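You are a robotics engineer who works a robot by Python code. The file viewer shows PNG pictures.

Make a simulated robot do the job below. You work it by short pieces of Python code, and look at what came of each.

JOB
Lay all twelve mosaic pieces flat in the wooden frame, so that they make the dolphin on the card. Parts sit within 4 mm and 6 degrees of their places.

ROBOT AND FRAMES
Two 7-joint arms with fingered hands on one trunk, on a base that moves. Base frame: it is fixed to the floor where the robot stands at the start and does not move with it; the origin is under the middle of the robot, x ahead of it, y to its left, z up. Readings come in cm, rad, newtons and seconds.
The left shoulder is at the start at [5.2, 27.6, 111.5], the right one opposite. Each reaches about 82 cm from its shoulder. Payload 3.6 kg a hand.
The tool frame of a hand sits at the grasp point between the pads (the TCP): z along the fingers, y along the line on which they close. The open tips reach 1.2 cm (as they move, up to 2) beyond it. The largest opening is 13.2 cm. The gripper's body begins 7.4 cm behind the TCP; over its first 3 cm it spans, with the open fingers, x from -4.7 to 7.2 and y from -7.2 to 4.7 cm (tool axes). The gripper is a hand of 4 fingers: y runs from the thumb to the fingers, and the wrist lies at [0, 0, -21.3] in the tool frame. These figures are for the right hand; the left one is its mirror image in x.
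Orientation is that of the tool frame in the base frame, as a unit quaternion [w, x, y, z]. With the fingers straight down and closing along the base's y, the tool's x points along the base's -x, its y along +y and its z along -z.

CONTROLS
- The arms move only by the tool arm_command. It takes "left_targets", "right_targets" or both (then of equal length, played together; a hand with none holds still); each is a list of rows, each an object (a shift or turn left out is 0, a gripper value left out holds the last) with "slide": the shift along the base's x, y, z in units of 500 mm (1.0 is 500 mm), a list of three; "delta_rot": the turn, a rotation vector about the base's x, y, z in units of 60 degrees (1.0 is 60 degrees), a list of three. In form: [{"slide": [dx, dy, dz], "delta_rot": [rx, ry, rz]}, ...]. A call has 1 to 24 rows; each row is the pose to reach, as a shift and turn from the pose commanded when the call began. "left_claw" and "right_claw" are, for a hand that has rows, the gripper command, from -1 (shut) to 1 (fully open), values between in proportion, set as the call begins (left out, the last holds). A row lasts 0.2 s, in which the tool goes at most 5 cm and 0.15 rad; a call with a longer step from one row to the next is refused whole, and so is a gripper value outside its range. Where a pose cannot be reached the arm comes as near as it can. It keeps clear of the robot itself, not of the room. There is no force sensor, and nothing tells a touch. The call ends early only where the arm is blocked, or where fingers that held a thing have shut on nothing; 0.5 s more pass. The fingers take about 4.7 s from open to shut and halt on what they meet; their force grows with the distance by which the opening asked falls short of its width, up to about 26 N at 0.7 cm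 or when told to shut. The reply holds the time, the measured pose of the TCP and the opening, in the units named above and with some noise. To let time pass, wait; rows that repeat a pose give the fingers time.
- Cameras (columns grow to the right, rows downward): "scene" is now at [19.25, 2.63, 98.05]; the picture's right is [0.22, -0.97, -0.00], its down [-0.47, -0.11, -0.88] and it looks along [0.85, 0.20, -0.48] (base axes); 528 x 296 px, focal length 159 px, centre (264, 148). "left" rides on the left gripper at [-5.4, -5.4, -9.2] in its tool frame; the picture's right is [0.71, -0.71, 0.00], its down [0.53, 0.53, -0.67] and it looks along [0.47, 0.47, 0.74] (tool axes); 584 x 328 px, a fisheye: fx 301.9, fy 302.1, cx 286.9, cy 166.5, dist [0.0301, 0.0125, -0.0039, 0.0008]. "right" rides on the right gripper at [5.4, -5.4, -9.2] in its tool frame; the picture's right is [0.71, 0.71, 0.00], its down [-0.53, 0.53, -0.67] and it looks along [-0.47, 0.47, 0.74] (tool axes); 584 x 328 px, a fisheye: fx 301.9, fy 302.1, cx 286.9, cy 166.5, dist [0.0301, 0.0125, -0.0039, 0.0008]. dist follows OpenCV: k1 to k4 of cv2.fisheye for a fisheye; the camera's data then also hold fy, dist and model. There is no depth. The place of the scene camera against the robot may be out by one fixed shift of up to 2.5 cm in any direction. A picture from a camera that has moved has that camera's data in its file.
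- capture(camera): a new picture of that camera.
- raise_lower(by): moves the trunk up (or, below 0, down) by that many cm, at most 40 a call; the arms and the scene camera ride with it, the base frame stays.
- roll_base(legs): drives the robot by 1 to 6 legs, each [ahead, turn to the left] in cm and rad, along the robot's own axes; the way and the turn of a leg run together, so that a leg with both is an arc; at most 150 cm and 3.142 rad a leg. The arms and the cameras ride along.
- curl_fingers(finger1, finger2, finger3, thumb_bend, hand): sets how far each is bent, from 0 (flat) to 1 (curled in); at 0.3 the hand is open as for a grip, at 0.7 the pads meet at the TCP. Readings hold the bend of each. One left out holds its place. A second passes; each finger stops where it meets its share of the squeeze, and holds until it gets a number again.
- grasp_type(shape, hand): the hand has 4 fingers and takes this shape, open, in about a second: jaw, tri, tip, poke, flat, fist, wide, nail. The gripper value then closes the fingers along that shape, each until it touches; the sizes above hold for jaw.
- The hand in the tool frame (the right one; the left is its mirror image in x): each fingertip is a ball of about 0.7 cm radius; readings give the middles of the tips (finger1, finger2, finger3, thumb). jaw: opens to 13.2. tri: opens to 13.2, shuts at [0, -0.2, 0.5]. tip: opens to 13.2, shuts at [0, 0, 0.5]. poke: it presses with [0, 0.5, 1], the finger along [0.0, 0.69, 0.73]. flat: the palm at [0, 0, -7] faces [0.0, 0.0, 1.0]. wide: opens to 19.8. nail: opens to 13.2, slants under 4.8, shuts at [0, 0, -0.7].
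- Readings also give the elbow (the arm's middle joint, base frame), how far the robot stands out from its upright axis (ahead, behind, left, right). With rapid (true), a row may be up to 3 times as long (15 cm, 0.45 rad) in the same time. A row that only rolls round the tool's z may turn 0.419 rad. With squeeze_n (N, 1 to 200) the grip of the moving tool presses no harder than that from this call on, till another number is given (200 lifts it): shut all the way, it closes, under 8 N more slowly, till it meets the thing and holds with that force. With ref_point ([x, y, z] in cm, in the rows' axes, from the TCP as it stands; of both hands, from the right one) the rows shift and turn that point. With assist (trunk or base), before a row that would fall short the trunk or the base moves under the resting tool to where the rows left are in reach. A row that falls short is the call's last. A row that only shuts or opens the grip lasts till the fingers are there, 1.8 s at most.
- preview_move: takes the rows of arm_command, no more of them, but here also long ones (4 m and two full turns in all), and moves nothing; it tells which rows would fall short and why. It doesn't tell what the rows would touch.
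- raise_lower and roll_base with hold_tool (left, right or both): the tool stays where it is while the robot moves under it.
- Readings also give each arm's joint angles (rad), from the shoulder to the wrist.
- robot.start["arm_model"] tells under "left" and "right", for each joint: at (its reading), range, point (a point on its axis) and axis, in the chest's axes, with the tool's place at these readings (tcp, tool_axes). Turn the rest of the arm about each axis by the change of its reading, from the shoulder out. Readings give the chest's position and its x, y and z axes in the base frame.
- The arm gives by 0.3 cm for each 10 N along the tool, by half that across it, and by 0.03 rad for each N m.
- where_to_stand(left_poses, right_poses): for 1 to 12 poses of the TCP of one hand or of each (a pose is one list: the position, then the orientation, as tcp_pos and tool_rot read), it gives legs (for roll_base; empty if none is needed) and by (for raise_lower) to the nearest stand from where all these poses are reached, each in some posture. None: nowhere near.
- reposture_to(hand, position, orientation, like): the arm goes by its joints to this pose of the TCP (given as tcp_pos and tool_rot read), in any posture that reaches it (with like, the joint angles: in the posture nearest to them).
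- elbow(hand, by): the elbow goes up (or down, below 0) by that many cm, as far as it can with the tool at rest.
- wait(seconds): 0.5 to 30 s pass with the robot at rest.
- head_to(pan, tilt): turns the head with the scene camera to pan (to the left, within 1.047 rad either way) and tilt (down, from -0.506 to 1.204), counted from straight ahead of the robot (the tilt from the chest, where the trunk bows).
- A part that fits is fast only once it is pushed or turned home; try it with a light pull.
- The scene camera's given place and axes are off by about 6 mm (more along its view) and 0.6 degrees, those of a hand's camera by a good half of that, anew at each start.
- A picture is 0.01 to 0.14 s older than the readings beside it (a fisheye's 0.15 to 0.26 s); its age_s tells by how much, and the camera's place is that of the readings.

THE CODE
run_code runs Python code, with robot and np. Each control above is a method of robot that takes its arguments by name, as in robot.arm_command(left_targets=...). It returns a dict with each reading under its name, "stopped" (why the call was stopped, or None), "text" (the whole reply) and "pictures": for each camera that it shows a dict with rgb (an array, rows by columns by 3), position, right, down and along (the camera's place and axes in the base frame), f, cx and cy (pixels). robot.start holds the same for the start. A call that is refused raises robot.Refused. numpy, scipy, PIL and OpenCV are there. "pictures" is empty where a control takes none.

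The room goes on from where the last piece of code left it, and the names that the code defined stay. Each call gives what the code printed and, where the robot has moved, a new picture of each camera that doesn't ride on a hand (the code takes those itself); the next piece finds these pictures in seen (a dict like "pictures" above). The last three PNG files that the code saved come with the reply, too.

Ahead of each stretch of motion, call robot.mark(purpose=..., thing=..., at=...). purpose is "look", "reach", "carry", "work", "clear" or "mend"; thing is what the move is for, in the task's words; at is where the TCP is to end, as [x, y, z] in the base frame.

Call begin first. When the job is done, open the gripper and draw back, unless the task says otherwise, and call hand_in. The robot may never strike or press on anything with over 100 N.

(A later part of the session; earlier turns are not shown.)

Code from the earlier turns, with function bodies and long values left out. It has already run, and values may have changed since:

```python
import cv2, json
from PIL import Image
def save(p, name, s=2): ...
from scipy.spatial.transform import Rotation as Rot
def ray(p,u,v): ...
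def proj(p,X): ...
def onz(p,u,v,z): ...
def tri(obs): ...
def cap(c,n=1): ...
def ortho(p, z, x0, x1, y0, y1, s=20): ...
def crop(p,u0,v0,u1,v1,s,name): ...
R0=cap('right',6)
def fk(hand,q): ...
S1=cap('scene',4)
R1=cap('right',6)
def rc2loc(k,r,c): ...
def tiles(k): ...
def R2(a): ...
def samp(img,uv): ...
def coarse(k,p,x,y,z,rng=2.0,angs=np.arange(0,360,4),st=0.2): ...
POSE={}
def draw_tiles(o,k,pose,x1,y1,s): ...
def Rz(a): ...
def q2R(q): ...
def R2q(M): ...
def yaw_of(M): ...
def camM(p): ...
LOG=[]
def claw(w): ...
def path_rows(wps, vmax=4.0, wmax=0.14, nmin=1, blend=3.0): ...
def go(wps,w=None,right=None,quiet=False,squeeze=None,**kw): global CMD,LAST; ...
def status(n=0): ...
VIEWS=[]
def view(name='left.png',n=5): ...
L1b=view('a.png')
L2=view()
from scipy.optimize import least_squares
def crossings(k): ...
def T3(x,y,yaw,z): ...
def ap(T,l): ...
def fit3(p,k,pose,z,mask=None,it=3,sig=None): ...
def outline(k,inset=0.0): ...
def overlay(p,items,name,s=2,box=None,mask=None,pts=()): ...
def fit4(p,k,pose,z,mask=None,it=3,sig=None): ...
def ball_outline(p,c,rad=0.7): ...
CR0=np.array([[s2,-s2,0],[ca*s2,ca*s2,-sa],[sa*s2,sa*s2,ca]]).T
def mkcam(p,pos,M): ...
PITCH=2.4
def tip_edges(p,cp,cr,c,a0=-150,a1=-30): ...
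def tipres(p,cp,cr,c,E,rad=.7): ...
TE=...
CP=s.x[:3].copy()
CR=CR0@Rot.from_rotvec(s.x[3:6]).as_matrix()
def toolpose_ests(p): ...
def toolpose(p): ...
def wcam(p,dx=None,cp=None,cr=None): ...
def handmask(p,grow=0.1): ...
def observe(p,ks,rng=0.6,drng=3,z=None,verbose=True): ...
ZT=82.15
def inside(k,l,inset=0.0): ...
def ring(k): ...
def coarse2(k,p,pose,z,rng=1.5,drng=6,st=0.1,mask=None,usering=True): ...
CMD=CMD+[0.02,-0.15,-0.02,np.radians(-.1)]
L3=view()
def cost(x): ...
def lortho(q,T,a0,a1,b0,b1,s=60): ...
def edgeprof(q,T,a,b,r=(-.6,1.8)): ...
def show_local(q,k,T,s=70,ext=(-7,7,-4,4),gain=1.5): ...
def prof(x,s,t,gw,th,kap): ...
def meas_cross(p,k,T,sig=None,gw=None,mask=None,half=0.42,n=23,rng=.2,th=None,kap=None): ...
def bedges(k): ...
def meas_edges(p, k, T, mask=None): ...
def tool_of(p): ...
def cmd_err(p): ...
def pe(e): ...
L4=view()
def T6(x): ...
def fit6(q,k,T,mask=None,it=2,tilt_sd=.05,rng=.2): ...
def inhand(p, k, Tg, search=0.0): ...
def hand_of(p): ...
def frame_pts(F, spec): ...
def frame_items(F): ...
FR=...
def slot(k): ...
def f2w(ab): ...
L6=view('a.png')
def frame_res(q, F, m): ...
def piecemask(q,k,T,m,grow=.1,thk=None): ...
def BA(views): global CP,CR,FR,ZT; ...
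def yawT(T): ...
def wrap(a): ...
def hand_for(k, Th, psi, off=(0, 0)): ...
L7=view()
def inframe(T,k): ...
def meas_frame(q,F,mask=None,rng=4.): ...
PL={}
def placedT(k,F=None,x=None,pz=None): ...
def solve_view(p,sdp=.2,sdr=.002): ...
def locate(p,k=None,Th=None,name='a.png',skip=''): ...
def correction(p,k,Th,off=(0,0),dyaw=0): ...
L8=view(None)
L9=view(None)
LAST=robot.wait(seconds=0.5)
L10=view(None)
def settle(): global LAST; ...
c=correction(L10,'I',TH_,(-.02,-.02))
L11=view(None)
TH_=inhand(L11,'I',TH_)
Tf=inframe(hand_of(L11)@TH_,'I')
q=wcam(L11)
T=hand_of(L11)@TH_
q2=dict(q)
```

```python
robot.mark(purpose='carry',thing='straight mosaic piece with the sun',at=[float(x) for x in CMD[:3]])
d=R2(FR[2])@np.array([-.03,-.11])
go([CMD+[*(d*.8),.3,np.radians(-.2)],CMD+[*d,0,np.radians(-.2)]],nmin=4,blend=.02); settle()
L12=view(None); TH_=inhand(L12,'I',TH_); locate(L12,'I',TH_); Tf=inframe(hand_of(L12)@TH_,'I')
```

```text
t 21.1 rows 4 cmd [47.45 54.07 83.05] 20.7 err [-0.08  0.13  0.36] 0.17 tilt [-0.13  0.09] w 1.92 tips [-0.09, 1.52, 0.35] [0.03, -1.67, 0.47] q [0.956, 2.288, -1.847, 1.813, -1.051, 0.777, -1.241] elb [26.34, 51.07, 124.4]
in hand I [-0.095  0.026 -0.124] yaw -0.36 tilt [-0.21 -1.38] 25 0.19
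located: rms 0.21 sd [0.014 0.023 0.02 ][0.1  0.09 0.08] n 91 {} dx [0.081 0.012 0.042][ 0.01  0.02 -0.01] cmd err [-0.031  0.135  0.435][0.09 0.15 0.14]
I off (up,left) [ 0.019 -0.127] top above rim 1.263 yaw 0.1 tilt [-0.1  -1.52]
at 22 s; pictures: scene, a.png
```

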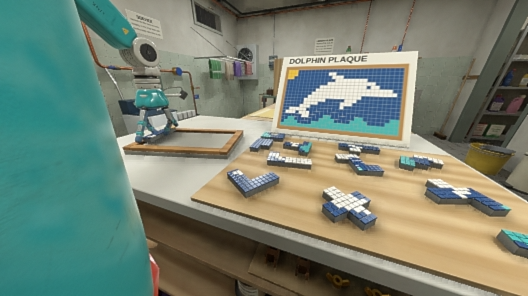

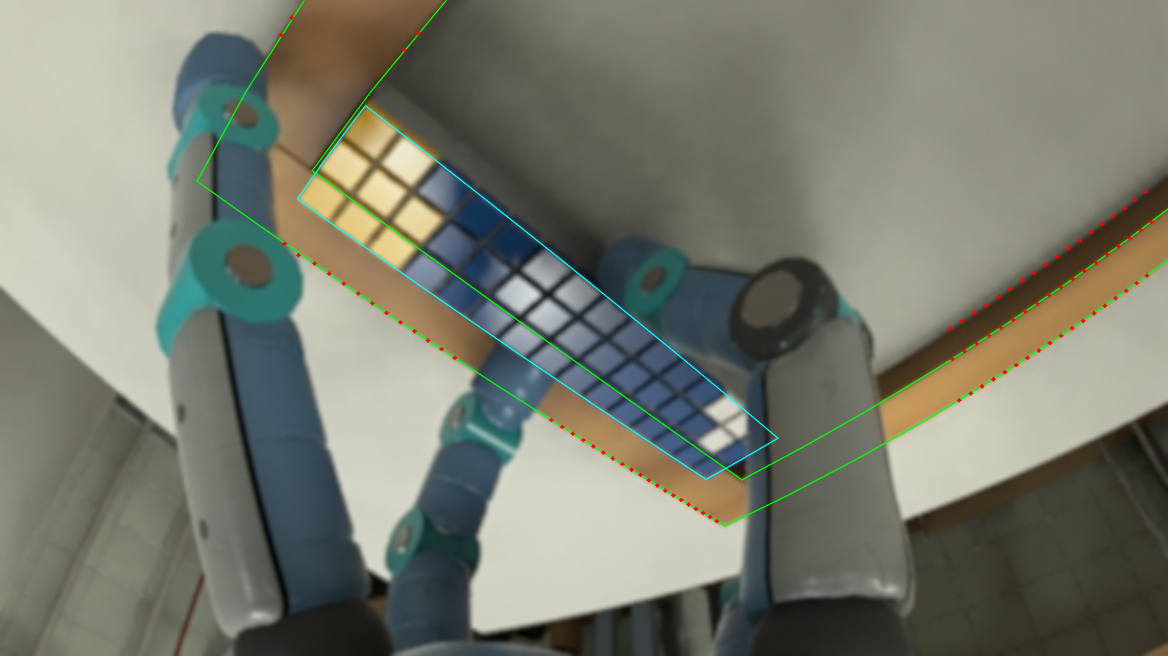

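```python
d=R2(FR[2])@np.array([0,.09])
go([CMD+[*d,.12,0]],nmin=2); settle()
L13=view(None); TH_=inhand(L13,'I',TH_); locate(L13,'I',TH_,None); Tf=inframe(hand_of(L13)@TH_,'I')
b=ap(Tf,[0,0,-1.2])[:2]-slot('I'); print(b)
assert b[0]<.06 and b[1]<.02
robot.mark(purpose='clear',thing='straight mosaic piece with the sun',at=[float(x) for x in CMD[:3]])
go([CMD],w=3.2,nmin=1); settle()
L14=view('left.png'); print(LAST['left_fingertips'])
T2=inhand(L14,'I',T3(0,0,0,-.9)@TH_); locate(L14,'I',T2); Tf=inframe(hand_of(L14)@T2,'I')
```

```text
t 22.5 rows 2 cmd [47.42 54.15 83.17] 20.7 err [-0.2   0.03  0.24] 0.17 tilt [-0.13  0.09] w 1.97 tips [-0.09, 1.52, 0.35] [0.03, -1.67, 0.47] q [0.955, 2.29, -1.847, 1.813, -1.049, 0.777, -1.243] elb [26.34, 51.07, 124.4]
in hand I [-0.095  0.033 -0.127] yaw -0.31 tilt [-0.14 -1.18] 24 0.19
located: rms 0.13 sd [0.014 0.023 0.021][0.1  0.09 0.08] n 90 {} dx [0.101 0.065 0.012][ 0.    0.02 -0.02] cmd err [-0.062  0.103  0.327][0.06 0.17 0.2 ]
I off (up,left) [-0.022 -0.049] top above rim 1.272 yaw 0.2 tilt [ 0.  -1.3]
[-0.0221374  -0.02194061]
t 24.3 rows 1 cmd [47.42 54.15 83.17] 20.7 err [-0.17  0.02  0.27] 0.17 tilt [-0.13  0.09] w 3.39 tips [-0.02, 2.3, 0.51] [0.09, -2.31, 0.54] q [0.955, 2.29, -1.845, 1.813, -1.049, 0.778, -1.243] elb [26.39, 50.89, 124.32]
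[[-9.54, -0.03, -0.91], [-0.02, 2.3, 0.51], [9.54, -0.03, -0.91], [0.09, -2.31, 0.54]]
in hand I [-0.078 -0.007 -0.972] yaw -0.16 tilt [-0.2   0.16] 28 0.24
located: rms 0.18 sd [0.01  0.022 0.017][0.1  0.08 0.07] n 103 {} dx [0.083 0.073 0.001][0.02 0.03 0.02] cmd err [-0.055  0.092  0.355][0.08 0.15 0.21]
I off (up,left) [-0.003 -0.1  ] top above rim 0.455 yaw 0.36 tilt [-0.09  0.03]
at 25 s; pictures: scene, left.png, a.png
```

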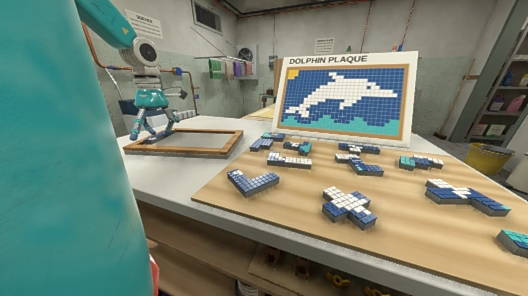

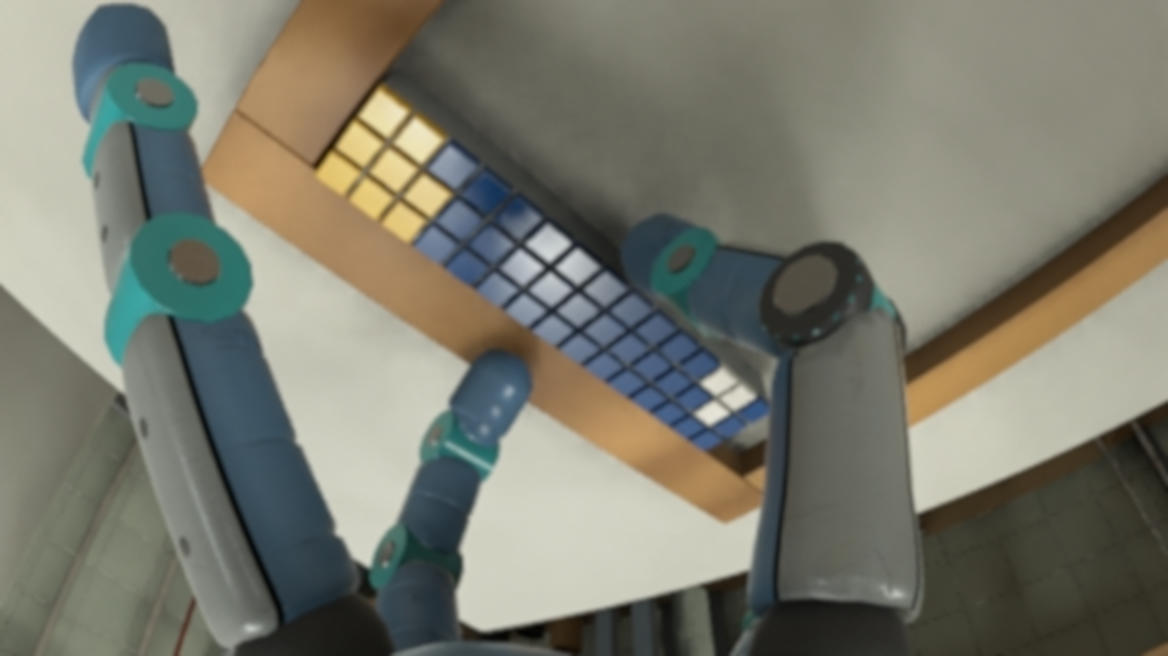

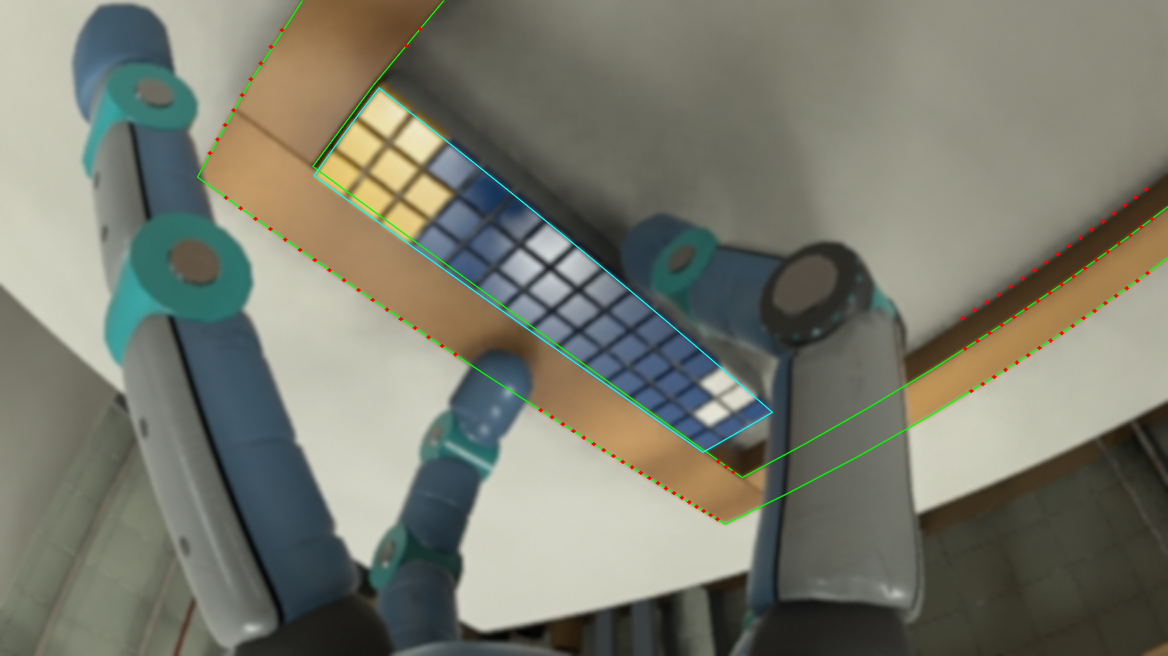

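```python
PZ=0.44; THK=1.35
PL['I']=np.array([*Tf[:2,3],yawT(Tf)])
known={k:POSE[k].copy() for k in 'ILVXT'}
G1=dict(U=(62.4,21.4),P=(55.1,21.9),Z=(54.2,-1.4),Y=(63.3,-1.7),W=(61,-13.3),F=(49.6,-14.3),N=(40.6,-20.6))
for p,ref,ks in ((R0,'ILXT','UPZ'),(R1,'IX','ZYWFN')):
    dd=[]
    for k in ref:
        c,sc=coarse2(k,p,known[k],ZT,1.2,3); ps,m,e=fit3(p,k,c,ZT,sig=.6); dd.append(known[k]-ps); print(k,np.round(known[k]-c,2),np.round(dd[-1],2),len(m))
    dd=np.median(dd,0)
    for k in ks:
        c,sc=coarse2(k,p,np.array([*G1[k],POSE[k][2]]),ZT,1.2,6); ps,m,e=fit3(p,k,c,ZT,sig=.6); POSE[k]=ps+dd; print(k,np.round(c,2),np.round(POSE[k],2),round(np.degrees(POSE[k][2])),len(m),round(sc,2))
# grip: centre (r,c), width in cells, hand yaw relative to the card
GR=dict(T=((4,1),3,-90),P=((.8,1.5),2,0),W=((4.5,2.95),2,90),X=((2,3),3,90),Y=((.5,4.25),2,90),N=((4.5,5.25),2,90),F=((3,5),3,0),Z=((3,7),1,0),L=((1,6.8),1,90),U=((4,9),1,0),V=((1,8.75),3,90))
def grip_pose(k,rel=None):
    (r_,c_),w,a=GR[k]; a=np.radians(a if rel is None else rel); l=rc2loc(k,r_,c_)
    return np.array([*(POSE[k][:2]+R2(POSE[k][2])@l),FR[2]+a+wrap(POSE[k][2]-FR[2])]),np.array([*f2w(slot(k)+l),FR[2]+a])
def finger_clear(k,extra=1.4):
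    g,_=grip_pose(k); w=GR[k][1]*PITCH-.1+extra; out=[]
    for s_ in (1,-1):
        c=g[:2]+R2(g[2])@[0,s_*(w/2+.9)]
        out.append(min((round(-cv2.pointPolygonTest(ap(T3(*POSE[j],0),outline(j))[:,:2].astype(np.float32),tuple(map(float,c)),True),2),j) for j in POSE if j!=k and j not in PL) if len(PL)<11 else None)
    return out
def preview(wps):
    rows=[]; prev=CMD
    for w in wps:
        w=np.array(w,float); n=int(np.ceil(abs(w[3]-prev[3])/1.0+1e-6))
        rows+=[prev+(w-prev)*(i+1)/n for i in range(n)]; prev=w
    return robot.preview_move(left_targets=[{'slide':[float(x) for x in (q[:3]-CMD[:3])/50],'delta_rot':[0,0,float((q[3]-CMD[3])/np.radians(60))]} for q in rows])['text']
for k in GR:
    g,pl=grip_pose(k); print(k,np.round(g[:2],1),round(np.degrees(g[2])),np.round(pl[:2],1),round(np.degrees(pl[2])),finger_clear(k))
for rel in (-90,90):
    g,pl=grip_pose('T',rel); print(rel,preview([[*g[:2],86,g[2]],[*g[:2],82.5,g[2]],[*pl[:2],86,pl[2]],[*pl[:2],83.4,pl[2]]]))
```

```text
I [0.  0.3 0. ] [-0.09  0.22  0.  ] 27
L [-0.1  0.3  0. ] [-0.12  0.22  0.01] 24
X [0.  0.2 0. ] [-0.09  0.19 -0.  ] 28
T [0.  0.4 0. ] [-0.15  0.23 -0.  ] 13
U [62.9  21.9   4.89] [62.79 22.12  4.89] 280 1 0.01
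P [55.5  22.2   0.16] [55.39 22.42  0.16] 9 0 0.04
Z [54.4  -1.3   0.35] [54.44 -1.04  0.35] 20 19 0.08
I [0.1 0.2 0. ] [-0.03  0.05  0.01] 13
X [0.  0.1 0. ] [-0.04  0.02 -0.  ] 25
Z [54.4  -1.1   0.33] [54.51 -1.    0.36] 20 5 0.05
Y [63.7 -1.7  0.1] [63.92 -1.53  0.14] 8 12 0.0
W [ 60.9  -13.3    4.52] [ 61.09 -13.19   4.49] 257 9 0.02
F [ 49.6  -14.9    0.47] [ 49.71 -14.87   0.46] 27 17 0.04
N [ 40.7  -20.6    3.18] [ 40.73 -20.53   3.17] 182 24 0.05
T [58.2 13.3] 2 [43.6 50.4] -70 [(1.74, 'P'), (4.81, 'Z')]
P [55.4 22.2] 9 [51.2 51.9] 20 [(5.29, 'U'), (1.69, 'T')]
W [ 60.9 -12.4] -13 [44.1 45.6] 110 [(2.9, 'Y'), (7.16, 'F')]
X [39.7  0.8] 231 [49.8 47.6] 110 [(7.15, 'Z'), (9.5, 'V')]
Y [63.2 -1.3] 98 [54.2 46. ] 110 [(1.35, 'Z'), (8.77, 'Z')]
N [ 40.5 -20.9] 272 [46.  40.4] 110 [(3.75, 'F'), (10.98, 'F')]
F [ 49.5 -14.4] 27 [49.2 42.2] 20 [(6.68, 'Z'), (8.6, 'W')]
Z [54.5 -1. ] 20 [50.9 37.7] 20 [(6.93, 'L'), (5.57, 'Y')]
L [48.6 13.1] 285 [55.2 39.8] 110 [(3.86, 'T'), (3.61, 'V')]
U [61.8 22. ] -80 [50.3 32.4] 20 [(5.93, 'P'), (0.43, 'P')]
V [38.4 17.5] -28 [56.8 35.5] 110 [(7.62, 'L'), (9.06, 'X')]
-90 every row is in reach
left fingertips at the last pose, as now bent (base frame): [[46.8, 41.4, 84.4], [45.8, 51.3, 83.0], [40.2, 59.4, 84.4], [41.4, 49.6, 83.0]]
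90 every row is in reach
left fingertips at the last pose, as now bent (base frame): [[40.2, 59.4, 84.4], [41.3, 49.6, 83.0], [46.8, 41.4, 84.4], [45.7, 51.2, 83.0]]
at 25 s; pictures: scene
```

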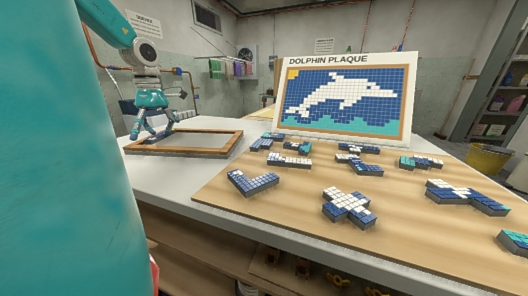

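```python
print('card corner',onz(wcam(L1b),85.,116.,80.4),onz(R1,np.array([236.]),np.array([242.]),80.4))
BV=[L1b,L2,L3,L4]
def reach(k,rel=None,extra=1.4,zh=85.0,via=()):
    g,pl=grip_pose(k,rel); w=GR[k][1]*PITCH-.1+extra
    robot.mark(purpose='reach',thing=NAME[k],at=[float(g[0]),float(g[1]),82.6])
    nm=int(abs(w-LAST['left_width'])/2.8/.2)
    go([CMD*[1,1,0,1]+[0,0,88.5,0],*via,[*g[:2],88.5,g[2]],[*g[:2],zh,g[2]]],w=w,nmin=nm); settle()
    return look_at(k)
def look_at(k,rng=.7,drng=4):
    p=view(None); q=wcam(p); mk=handmask(p); p['mask']=mk
    c,sc=coarse2(k,q,POSE[k],ZT,rng,drng,mask=mk); T,m,e=fit6(q,k,T3(*c,ZT),mk,3,tilt_sd=.002)
    print(k,'was',np.round(POSE[k],3),'coarse',np.round(c,2),round(sc,2),'fine',np.round(T[:3,3],3),round(yawT(T),3),len(m),round(e,2))
    p['T']=T; POSE[k]=np.array([T[0,3],T[1,3],c[2]+wrap(yawT(T)-c[2])]); p['obs']={k:m}
    overlay(q,[(ap(T,outline(k,.06)),(0,255,0))],'a.png',2,pts=m[:,2:4]); return p
NAME=dict(I='straight mosaic piece with the sun',T='T-shaped mosaic piece (tail)',P='P-shaped mosaic piece (sky)',W='W-shaped mosaic piece',X='cross-shaped mosaic piece',Y='Y-shaped mosaic piece (back fin)',N='N-shaped mosaic piece (waves)',F='F-shaped mosaic piece (flipper)',Z='Z-shaped mosaic piece',L='L-shaped mosaic piece (head)',U='U-shaped mosaic piece',V='V-shaped mosaic piece (snout)')
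pv=reach('T')
```

```text
card corner [71.16542692 26.98291576 80.4       ] [[ 74.81251843 -15.25017678  80.4       ]]
t 28.0 rows 14 cmd [58.19 13.25 85.  ] 2.0 err [-0.    0.12  0.15] 0.14 tilt [-0.23  0.22] w 8.55 tips [-0.05, 4.96, 0.47] [-0.03, -4.84, 0.49] q [1.145, 1.417, -1.204, 1.885, -1.559, 1.374, -0.276] elb [46.55, 39.18, 112.11]
T was [58.228 12.295  1.606] coarse [58.33 12.29  1.61] 0.09 fine [58.248 12.269 82.157] 1.604 28 0.2
at 29 s; pictures: scene, a.png
```

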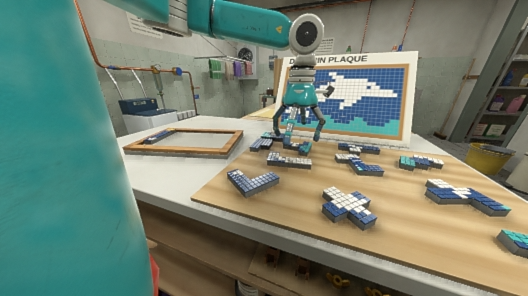

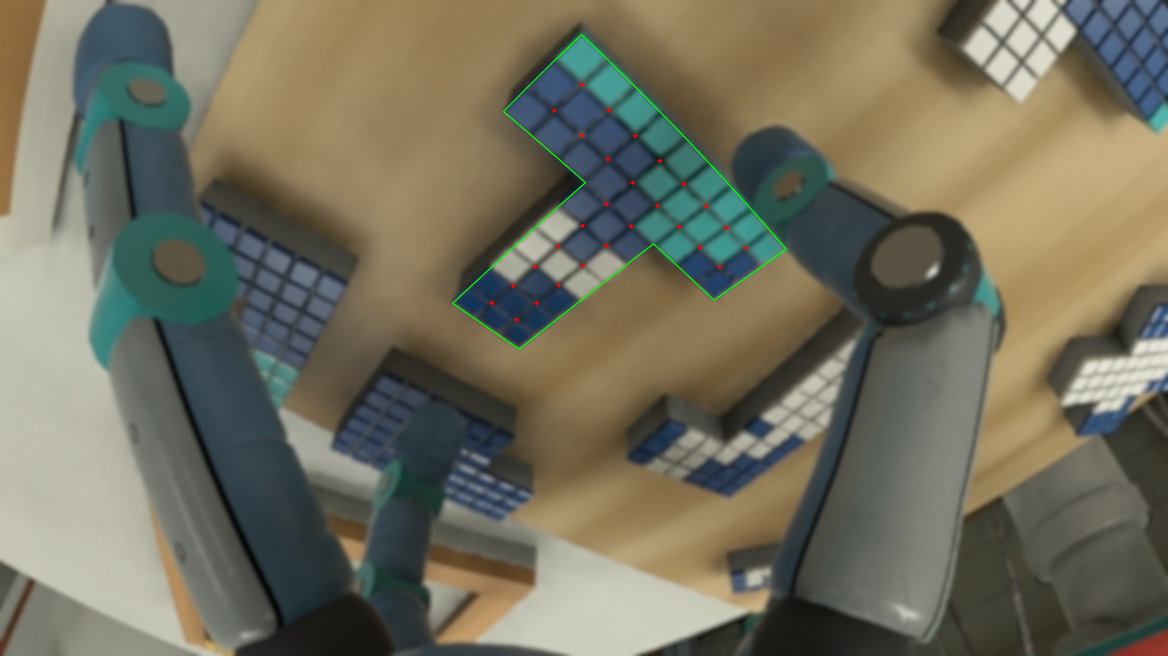

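```python
def descend(k,p,rel=None,depth=.45):
    g,pl=grip_pose(k,rel); H=hand_of(p)
    go([CMD+[g[0]-H[0,3],g[1]-H[1,3],p['T'][2,3]+depth-H[2,3],wrap(g[2]-yawT(H))]],nmin=5)
    return np.linalg.inv(T3(*g,depth))@T3(*POSE[k],0)
Tg=descend('T',pv)
go([CMD],w=6.3,squeeze=10,nmin=1); settle(); status()
p=view('left.png'); TH_=inhand(p,'T',Tg); print(np.round(Tg[:3,3],2),LAST['left_fingertips'])
```

```text
t 29.9 rows 5 cmd [58.26 13.   82.43] 1.8 err [-0.24  0.1   0.11] -0.06 tilt [-0.23  0.11] w 8.55 tips [-0.05, 4.96, 0.47] [-0.03, -4.84, 0.49] q [1.107, 1.382, -1.222, 1.866, -1.6, 1.332, -0.278] elb [46.67, 39.12, 111.13]
t 31.4 rows 1 cmd [58.26 13.   82.43] 1.8 err [-0.25  0.11  0.11] -0.06 tilt [-0.23  0.11] w 6.59 tips [0.09, 3.99, 0.48] [0.01, -4.03, 0.57] q [1.107, 1.384, -1.222, 1.866, -1.6, 1.332, -0.278] elb [46.67, 39.12, 111.13]
t 31.9 rows 0 cmd [58.26 13.   82.43] 1.8 err [-0.28  0.1   0.15] -0.18 tilt [-0.46  0.11] w 6.59 tips [0.09, 3.99, 0.48] [0.01, -4.03, 0.57] q [1.107, 1.382, -1.222, 1.864, -1.597, 1.333, -0.279] elb [46.67, 39.12, 111.13]
in hand T [ 0.105 -0.956 -0.445] yaw 90.21 tilt [-0.04  0.21] 25 0.3
[ 0.   -0.96 -0.45] [[-8.4, 0.05, -0.09], [0.09, 3.99, 0.48], [8.6, 0.07, -0.05], [0.01, -4.03, 0.57]]
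at 32 s; pictures: scene, left.png
```

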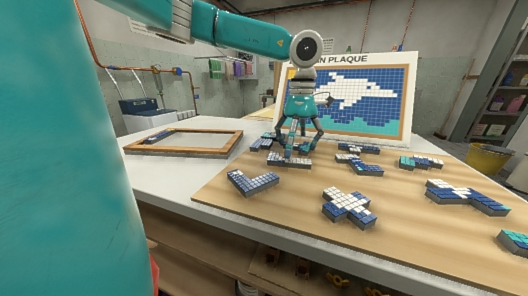

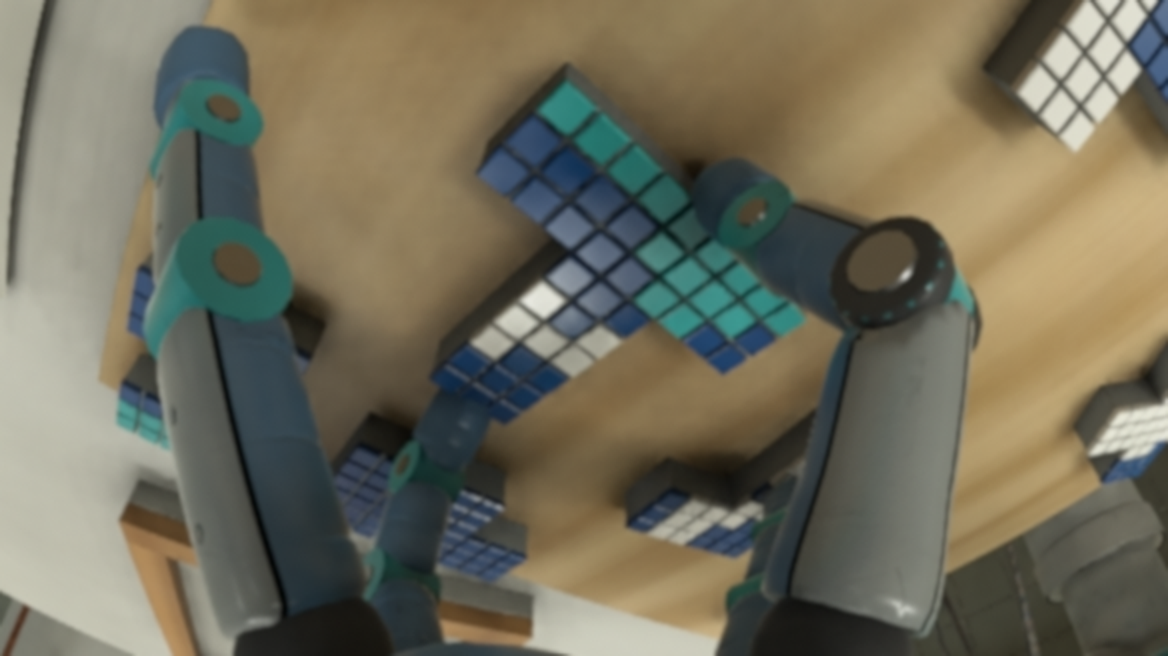

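```python
INS=0.05
def dense(k,ins=INS):
    V=outline(k,ins); return np.concatenate([np.linspace(V[i],V[(i+1)%len(V)],int(np.linalg.norm(V[i]-V[(i+1)%len(V)])/.6),endpoint=False) for i in range(len(V))])
def sdist(k,x):
    D=dense(k)@R2(x[2]).T+x[:2]; best=(min(FR[5]-np.abs(D[:,0]).max(),FR[6]-np.abs(D[:,1]).max()),'rim')
    for j,y in PL.items():
        if j==k: continue
        poly=(outline(j,INS)@R2(y[2]).T+y[:2]).astype(np.float32)
        best=min(best,(min(-cv2.pointPolygonTest(poly,(float(a),float(b)),True) for a,b in D),j))
    return best
def travel(k,x):
    out={}
    for nm,d in (('up',[1,0,0]),('down',[-1,0,0]),('left',[0,1,0]),('right',[0,-1,0])):
        for s in np.arange(0,.6,.01):
            dd=sdist(k,x+np.array(d)*s)
            if dd[0]<0: break
        out[nm]=(round(float(s),2),dd[1] if dd[0]<0 else '-')
    return out
def bottom_pose(Tf): return np.array([*ap(Tf,[0,0,-THK])[:2],yawT(Tf)])
ECMD=np.array([-.07,.03,.2,0,0,-.002])
def check(k,name='a.png',search=0,dz=0):
    global TH_,PV,TF
    PV=view(None); TH_=inhand(PV,k,T3(0,0,0,dz)@TH_,search); locate(PV,k,TH_,name); TF=inframe(hand_of(PV)@TH_,k)
    x=bottom_pose(TF); print('bottom off',np.round(x[:2]-slot(k),3),'gap',sdist(k,x),travel(k,x),'TCP over rim',round(hand_of(PV)[2,3]-FR[3],3))
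def carry(k,off,psi,via=(),top=2.35):
    h=hand_for(k,TH_,psi,off); z=FR[3]+top-TH_[2,3]-ECMD[2]; xy=h[:2]-ECMD[:2]; y=h[2]-ECMD[5]
    robot.mark(purpose='carry',thing=NAME[k],at=[float(h[0]),float(h[1]),83.8])
    go([CMD*[1,1,0,1]+[0,0,88,0],*via,[*xy,88,y],[*xy,z,y]]); settle(); check(k)
carry('T',(-.01,-.25),np.radians(-70))
```

```text
t 35.1 rows 14 cmd [43.71 50.22 84.69] -69.7 err [-0.13  0.11  0.14] 0.08 tilt [-0.09  0.07] w 6.58 tips [0.09, 3.99, 0.48] [0.01, -4.03, 0.57] q [0.974, 2.424, -1.82, 2.059, -1.208, 0.777, -2.637] elb [22.41, 50.72, 126.11]
in hand T [ 0.081 -0.932 -0.499] yaw 90.31 tilt [ 0.68 -0.02] 25 0.15
located: rms 0.27 sd [0.015 0.035 0.032][0.09 0.12 0.09] n 74 {} dx [-0.078  0.057  0.095][-0.01 -0.08 -0.  ] cmd err [-0.355  0.026  0.27 ][0.08 0.02 0.02]
T off (up,left) [-0.249 -0.131] top above rim 2.366 yaw 0.24 tilt [-0.03 -0.76]
bottom off [-0.248 -0.113] gap (np.float64(-0.14823350614031483), 'rim') {'up': (0.0, 'rim'), 'down': (0.0, 'rim'), 'left': (0.0, 'rim'), 'right': (0.0, 'rim')} TCP over rim 2.866
at 36 s; pictures: scene, a.png
```

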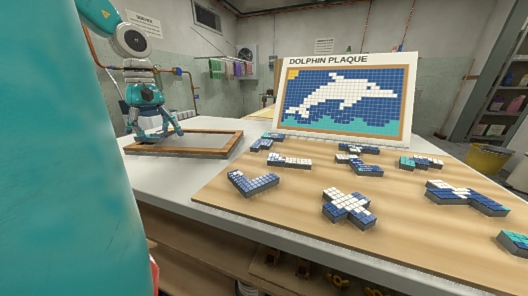

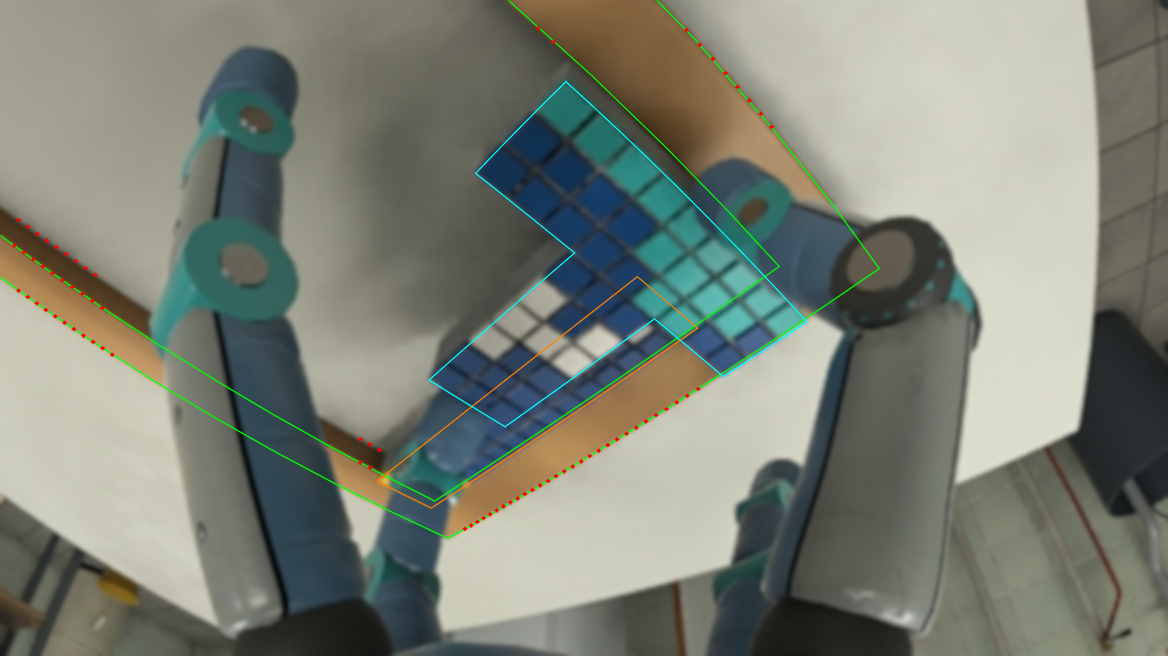

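```python
def rows_abs(rows,**kw):
    global CMD,LAST
    LAST=robot.arm_command(left_targets=[{'slide':[float(x) for x in (q[:3]-CMD[:3])/50],'delta_rot':[0,0,float((q[3]-CMD[3])/np.radians(60))]} for q in rows],**kw); CMD=np.array(rows[-1],float)
    LOG.append((CMD.copy(),{k:v for k,v in LAST.items() if k!='pictures'}))
    if LAST['stopped']: print('STOPPED',LAST['text']); raise RuntimeError('stopped')
    status(len(rows))
def insert(k,off,tcp,dyaw=0):
    c=correction(PV,k,TH_,off,dyaw); dz=np.array([0,0,FR[3]+tcp-hand_of(PV)[2,3],0]); print('corr',np.round(c+dz,3))
    rows_abs([CMD+c*a+dz*b for a,b in ((.7,.06),(1,.18),(1,.42),(1,.72),(1,.93),(1,1))]); settle(); check(k)
insert('T',(0.0,-.24),1.6)
```

```text
corr [ 0.278 -0.034 -1.266 -0.004]
t 37.0 rows 6 cmd [43.99 50.18 83.43] -70.0 err [-0.3   0.1   0.09] 0.32 tilt [-0.09  0.07] w 6.58 tips [0.09, 3.99, 0.48] [0.01, -4.03, 0.57] q [0.965, 2.384, -1.843, 2.046, -1.22, 0.738, -2.623] elb [23.66, 51.04, 125.52]
in hand T [ 0.079 -0.933 -0.502] yaw 90.3 tilt [ 0.69 -0.04] 25 0.15
located: rms 0.36 sd [0.007 0.018 0.015][0.08 0.08 0.08] n 76 {'I': 11} dx [-0.054 -0.019  0.086][ 0.11  0.01 -0.02] cmd err [-0.33   0.032  0.273][0.15 0.1  0.26]
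T off (up,left) [ 0.025 -0.26 ] top above rim 1.101 yaw 0.24 tilt [ 0.   -0.87]
bottom off [ 0.025 -0.239] gap (0.08061684558220038, 'I') {'up': (0.09, 'I'), 'down': (0.13, 'rim'), 'left': (0.21, 'I'), 'right': (0.59, '-')} TCP over rim 1.602
at 38 s; pictures: scene, a.png
```

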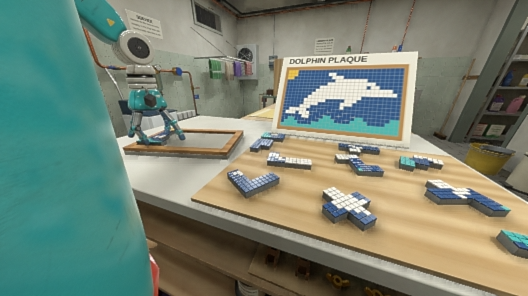

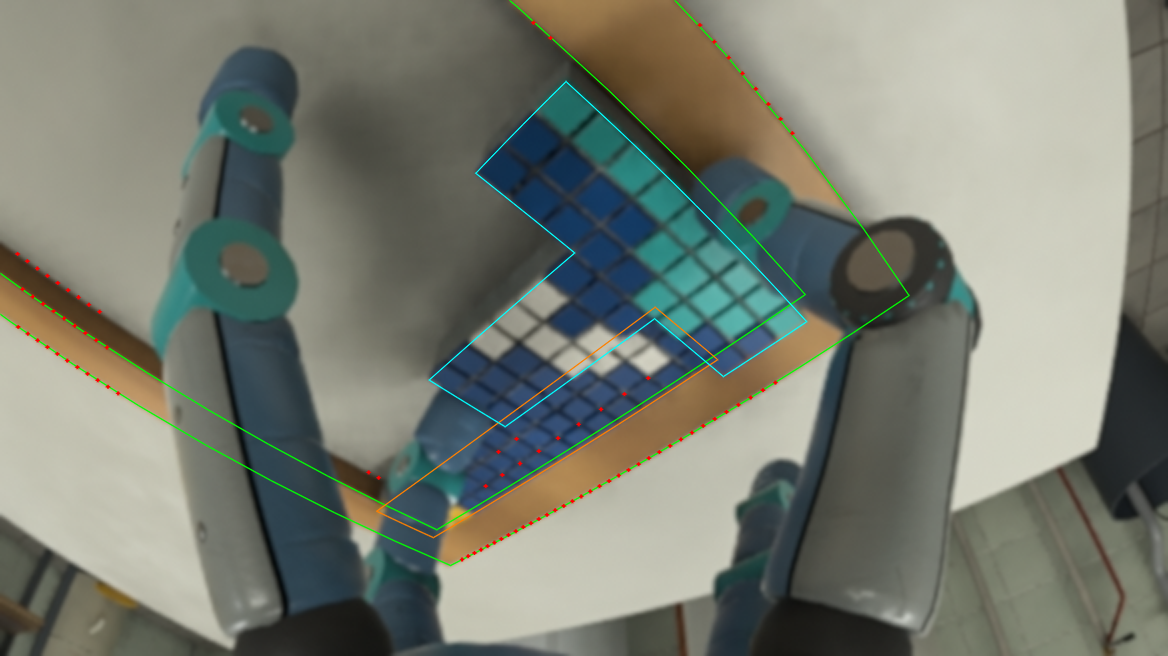

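```python
def slide(k,off,dyaw=0,dz=0):
    c=correction(PV,k,TH_,off,dyaw)+[0,0,dz,0]; print('slide',np.round(c,3))
    rows_abs([CMD+c*a for a in (.5,.9,1,1)])
def release(k,extra=1.0):
    robot.mark(purpose='clear',thing=NAME[k],at=[float(x) for x in CMD[:3]])
    dz=PZ-TF[2,3]
    rows_abs([CMD],left_claw=claw(GR[k][1]*PITCH-.1+extra)); settle(); check(k,dz=dz)
    PL[k]=np.array([*TF[:2,3],yawT(TF)])
slide('T',(-.06,.04))
release('T')
```

```text
slide [-0.178  0.234  0.    -0.004]
t 38.4 rows 4 cmd [43.81 50.42 83.43] -70.2 err [-0.16  0.13  0.09] 0.14 tilt [-0.03  0.16] w 6.58 tips [0.09, 3.99, 0.48] [0.01, -4.03, 0.57] q [0.969, 2.386, -1.852, 2.039, -1.215, 0.737, -2.644] elb [23.66, 51.04, 125.52]
t 39.9 rows 1 cmd [43.81 50.42 83.43] -70.2 err [-0.17  0.14  0.11] 0.14 tilt [-0.03  0.16] w 8.01 tips [-0.02, 4.69, 0.49] [0.03, -4.69, 0.58] q [0.967, 2.388, -1.852, 2.039, -1.215, 0.737, -2.644] elb [23.66, 51.04, 125.52]
in hand T [ 0.092 -0.887 -1.146] yaw 90.28 tilt [ 0.09 -0.27] 28 0.18
located: rms 0.59 sd [0.007 0.018 0.019][0.1  0.1  0.11] n 55 {'I': 19} dx [-0.077 -0.114  0.136][0.25 0.07 0.13] cmd err [-0.229  0.003  0.255][0.4  0.16 0.21]
T off (up,left) [ 0.068 -0.041] top above rim 0.438 yaw -0.08 tilt [-0.26 -0.52]
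bottom off [ 0.074 -0.029] gap (-0.0033608637577505975, 'I') {'up': (0.0, 'I'), 'down': (0.0, 'I'), 'left': (0.0, 'I'), 'right': (0.0, 'I')} TCP over rim 1.584
at 40 s; pictures: scene, a.png
```

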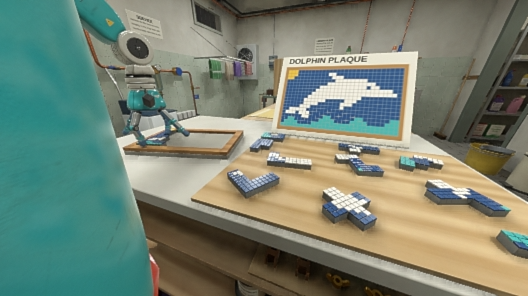

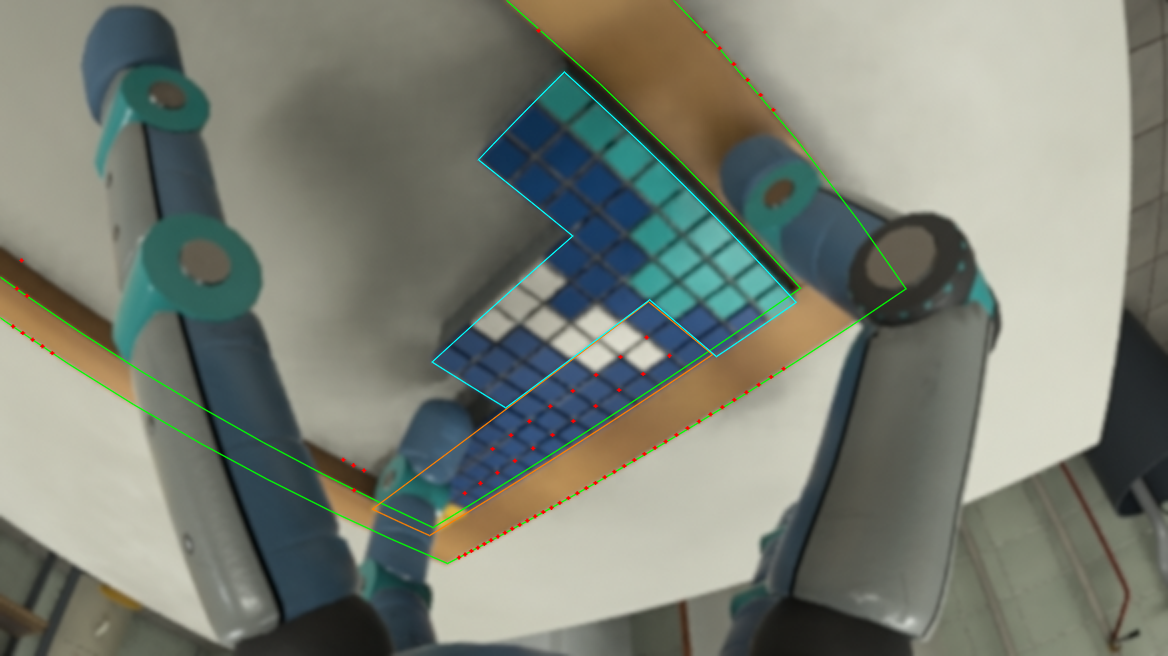

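```python
SDPL=0.03
def solve_view(p,sdp=.2,sdr=.0015,PL0=None):
    ks=[k for k in PL if k in p.get('pobs',{})]; PL0=PL0 or p['PL0']
    def f(x):
        dx=x[:6]; q=wcam(p,dx); res=[dx[:3]/sdp,dx[3:]/sdr]
        if len(p['fm']): res.append(frame_res(q,FR,p['fm'])/.5)
        for i,k in enumerate(ks):
            m=p['pobs'][k]; y=x[6+3*i:9+3*i]; res.append((y-PL0[k])/np.array([1,1,.15])/SDPL)
            res.append(((proj(q,ap(placedT(k,x=y),m[:,:2]))-m[:,2:4])/np.maximum(.4,m[:,7:8]*30)).ravel())
        return np.concatenate(res)
    s=least_squares(f,np.concatenate([p.get('dx',np.zeros(6))]+[PL[k] for k in ks]),loss='soft_l1',x_scale='jac'); p['dx']=s.x[:6].copy()
    for i,k in enumerate(ks): PL[k]=s.x[6+3*i:9+3*i].copy()
    p['PL']={k:v.copy() for k,v in PL.items()}
    return np.sqrt(np.mean(s.fun**2)),np.sqrt(np.diag(np.linalg.inv(s.jac.T@s.jac)))[:6]
_locate=locate
def locate(p,*a,**kw):
    p['PL0']={k:v.copy() for k,v in PL.items()}; _locate(p,*a,**kw)
def showPL(): print('laid:',{k:(*np.round(v[:2]-slot(k),2).tolist(),round(float(np.degrees(v[2])),1)) for k,v in PL.items()})
def after_release(k,p):
    global SDPL,TH_,TF
    SDPL=.12; locate(p,None,None,'a.png'); SDPL=.03
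    TH_=inhand(p,k,np.linalg.inv(hand_of(p))@placedT(k)); TF=inframe(hand_of(p)@TH_,k); showPL()
def release(k,off,extra=1.0):
    global PV
    robot.mark(purpose='clear',thing=NAME[k],at=[float(x) for x in CMD[:3]])
    rows_abs([CMD],left_claw=claw(GR[k][1]*PITCH-.1+extra)); settle()
    PL[k]=np.array([*(slot(k)+off),0]); PV=view(None); after_release(k,PV)
after_release('T',PV)
def GBA(views,upd=True):
    global CP,CR,FR,PZ
    idx=[];x0=[CP,Rot.from_matrix(CR0.T@CR).as_rotvec(),[PZ,.745],FR]; n=16
    for p in views:
        ks=[k for k,m in p.get('pobs',{}).items() if len(m)>=8 and k in p.get('PL',PL)]; idx.append((n,ks)); x0+=[p['dx']]+[p.get('PL',PL)[k] for k in ks]; n+=6+3*len(ks)
    x0=np.concatenate(x0)
    def f(x):
        cp=x[:3];cr=CR0@Rot.from_rotvec(x[3:6]).as_matrix(); F=x[8:16]; res=[(x[:3]-x0[:3])/.07,(x[3:6]-x0[3:6])/.002,[(x[7]-.745)/.02]]
        res+=[tipres(p,cp,cr,t,E,x[7])/.4 for p,t,E in TE]
        for p,(j,ks) in zip(views,idx):
            dx=x[j:j+6]; res+=[dx[:3]/.08,dx[3:]/.0012]; q=wcam(p,dx,cp,cr); res.append(frame_res(q,F,p['fm'])/.5)
            for i,k in enumerate(ks):
                m=p['pobs'][k]; res.append(((proj(q,ap(placedT(k,F,x[j+6+3*i:j+9+3*i],x[6]),m[:,:2]))-m[:,2:4])/np.maximum(.4,m[:,7:8]*30)).ravel())
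        return np.concatenate(res)
    s=least_squares(f,x0,loss='soft_l1',x_scale='jac'); x=s.x; sd=np.sqrt(np.diag(np.linalg.inv(s.jac.T@s.jac)))
    print('GBA',np.round(x[:16],4),'\n sd',np.round(sd[:16],4),'rms',np.sqrt(np.mean(s.fun**2)))
    if upd:
        CP=x[:3].copy();CR=CR0@Rot.from_rotvec(x[3:6]).as_matrix();PZ=x[6];FR=x[8:16].copy()
        for p,(j,ks) in zip(views,idx):
            p['dx']=x[j:j+6].copy(); p['PL']=p.get('PL',{k:v.copy() for k,v in PL.items()})
            for i,k in enumerate(ks): p['PL'][k]=x[j+6+3*i:j+9+3*i].copy()
        print([pe(p['dx']) for p in views])
GV=[L1b,L2,L6,L10,L14]+VIEWS[-3:]
for p in GV[:3]: p['fm']=meas_frame(wcam(p),FR,p['mask'],2)
GBA(GV); after_release('T',PV)
pv=reach('P')
```

```text
located: rms 0.38 sd [0.009 0.018 0.013][0.07 0.06 0.07] n 57 {'I': 18, 'T': 28} dx [-0.107 -0.02   0.11 ][-0.02 -0.01 -0.  ] cmd err [-0.259  0.097  0.229][0.14 0.08 0.08]
in hand T [ 0.091 -0.887 -1.146] yaw 90.28 tilt [ 0.09 -0.27] 28 0.18
T off (up,left) [0.072 0.053] top above rim 0.413 yaw -0.21 tilt [-0.24 -0.25]
laid: {'I': (-0.02, -0.03, 0.3), 'T': (0.06, 0.04, -0.2)}
GBA [-5.6136 -5.8112 -8.9496  0.0072 -0.0111  0.0047  0.3825  0.7454 49.928  43.7042  0.3558 82.089   0.9092  7.2291 12.0227  1.9839] 
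 sd [0.0407 0.0413 0.0548 0.0008 0.0012 0.0013 0.0417 0.0186 0.0455 0.0479 0.0017 0.0719 0.0073 0.0237 0.0247 0.0079] rms 0.2567344001792204
['[0.039 0.006 0.004][-0.01 -0.02  0.03]', '[ 0.012  0.011 -0.008][-0.02 -0.01 -0.01]', '[-0.139 -0.211 -0.063][0.01 0.02 0.01]', '[ 0.013 -0.008  0.007][-0.01  0.02 -0.03]', '[ 0.083  0.032 -0.035][0.02 0.02 0.  ]', '[-0.009  0.041  0.037][-0.   -0.03  0.  ]', '[-0.002  0.018  0.006][ 0.01  0.   -0.01]', '[-0.043 -0.018  0.043][-0.03  0.   -0.01]']
located: rms 0.34 sd [0.008 0.018 0.013][0.07 0.06 0.07] n 58 {'I': 19, 'T': 28} dx [-0.043 -0.02   0.044][-0.03  0.01 -0.  ] cmd err [-0.195  0.097  0.162][0.12 0.09 0.07]
in hand T [ 0.088 -0.907 -1.143] yaw 90.28 tilt [ 0.07 -0.33] 28 0.18
T off (up,left) [0.103 0.104] top above rim 0.359 yaw -0.23 tilt [-0.29 -0.21]
laid: {'I': (0.02, 0.02, 0.3), 'T': (0.09, 0.09, -0.2)}
t 43.6 rows 13 cmd [55.43 22.19 85.  ] 9.0 err [0.13 0.11 0.1 ] 0.04 tilt [-0.24  0.1 ] w 6.0 tips [0.0, 3.69, 0.63] [0.04, -3.74, 0.5] q [0.956, 1.698, -1.138, 2.044, -1.515, 1.25, -0.286] elb [40.98, 45.82, 115.54]
P was [55.39  22.423  0.157] coarse [54.69 21.72  0.09] -0.96 fine [53.446 22.413 80.341] 0.083 15 3.68
at 44 s; pictures: scene, a.png
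```

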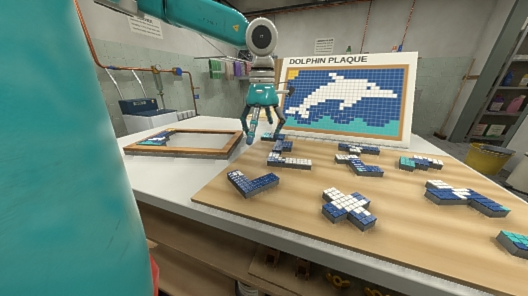

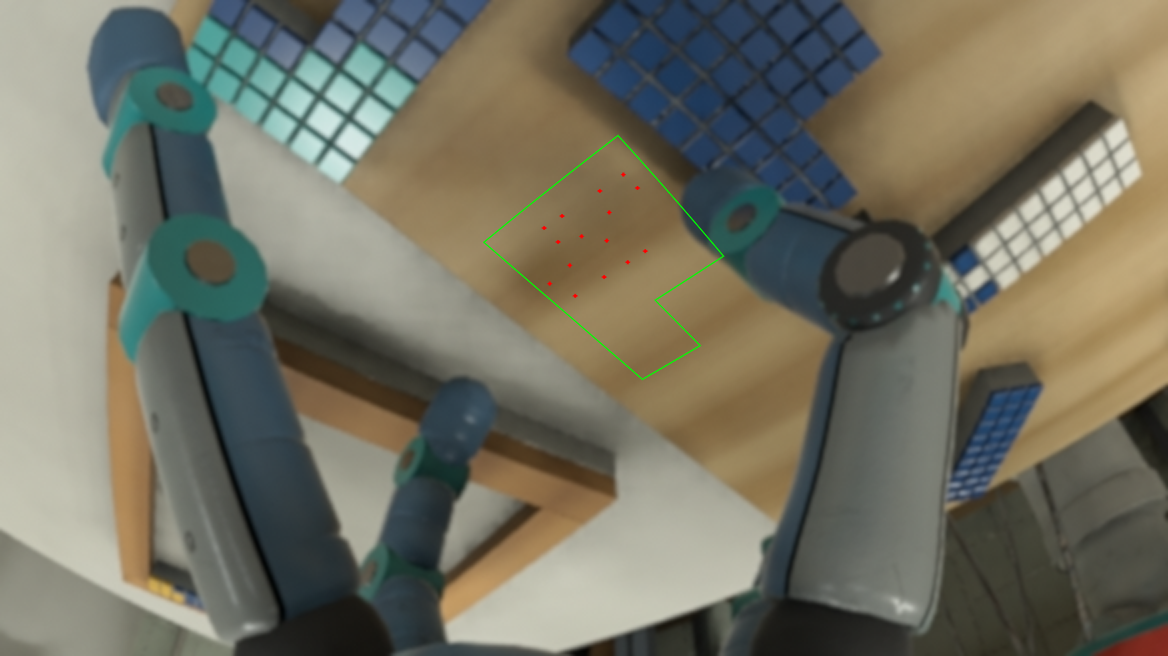

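```python
q=wcam(pv); c,sc=coarse2('P',q,np.array([56.,16,.15]),ZT,3,15,st=.2,mask=pv['mask']); print(c,sc); POSE['P']=c
pv=look_at('P',.4,3)
R2_=cap('right',4); S4=cap('scene',4)
o=ortho(R2_,ZT,30,70,-29,30,20)
for k in POSE:
    if k not in PL: draw_tiles(o,k,POSE[k],70,30,20)
Image.fromarray(o).save('b.png')
Image.fromarray(np.concatenate([S1['rgb'][115:265,100:],S4['rgb'][115:265,100:]])).resize((428*3,900),Image.BICUBIC).save('c.png')
```

```text
[57.         16.8         0.21981317] 0.0530064408549992
P was [57.   16.8   0.22] coarse [57.   16.9   0.25] 0.05 fine [56.886 16.852 82.085] 0.222 18 0.06
at 44 s; pictures: a.png, b.png, c.png
```

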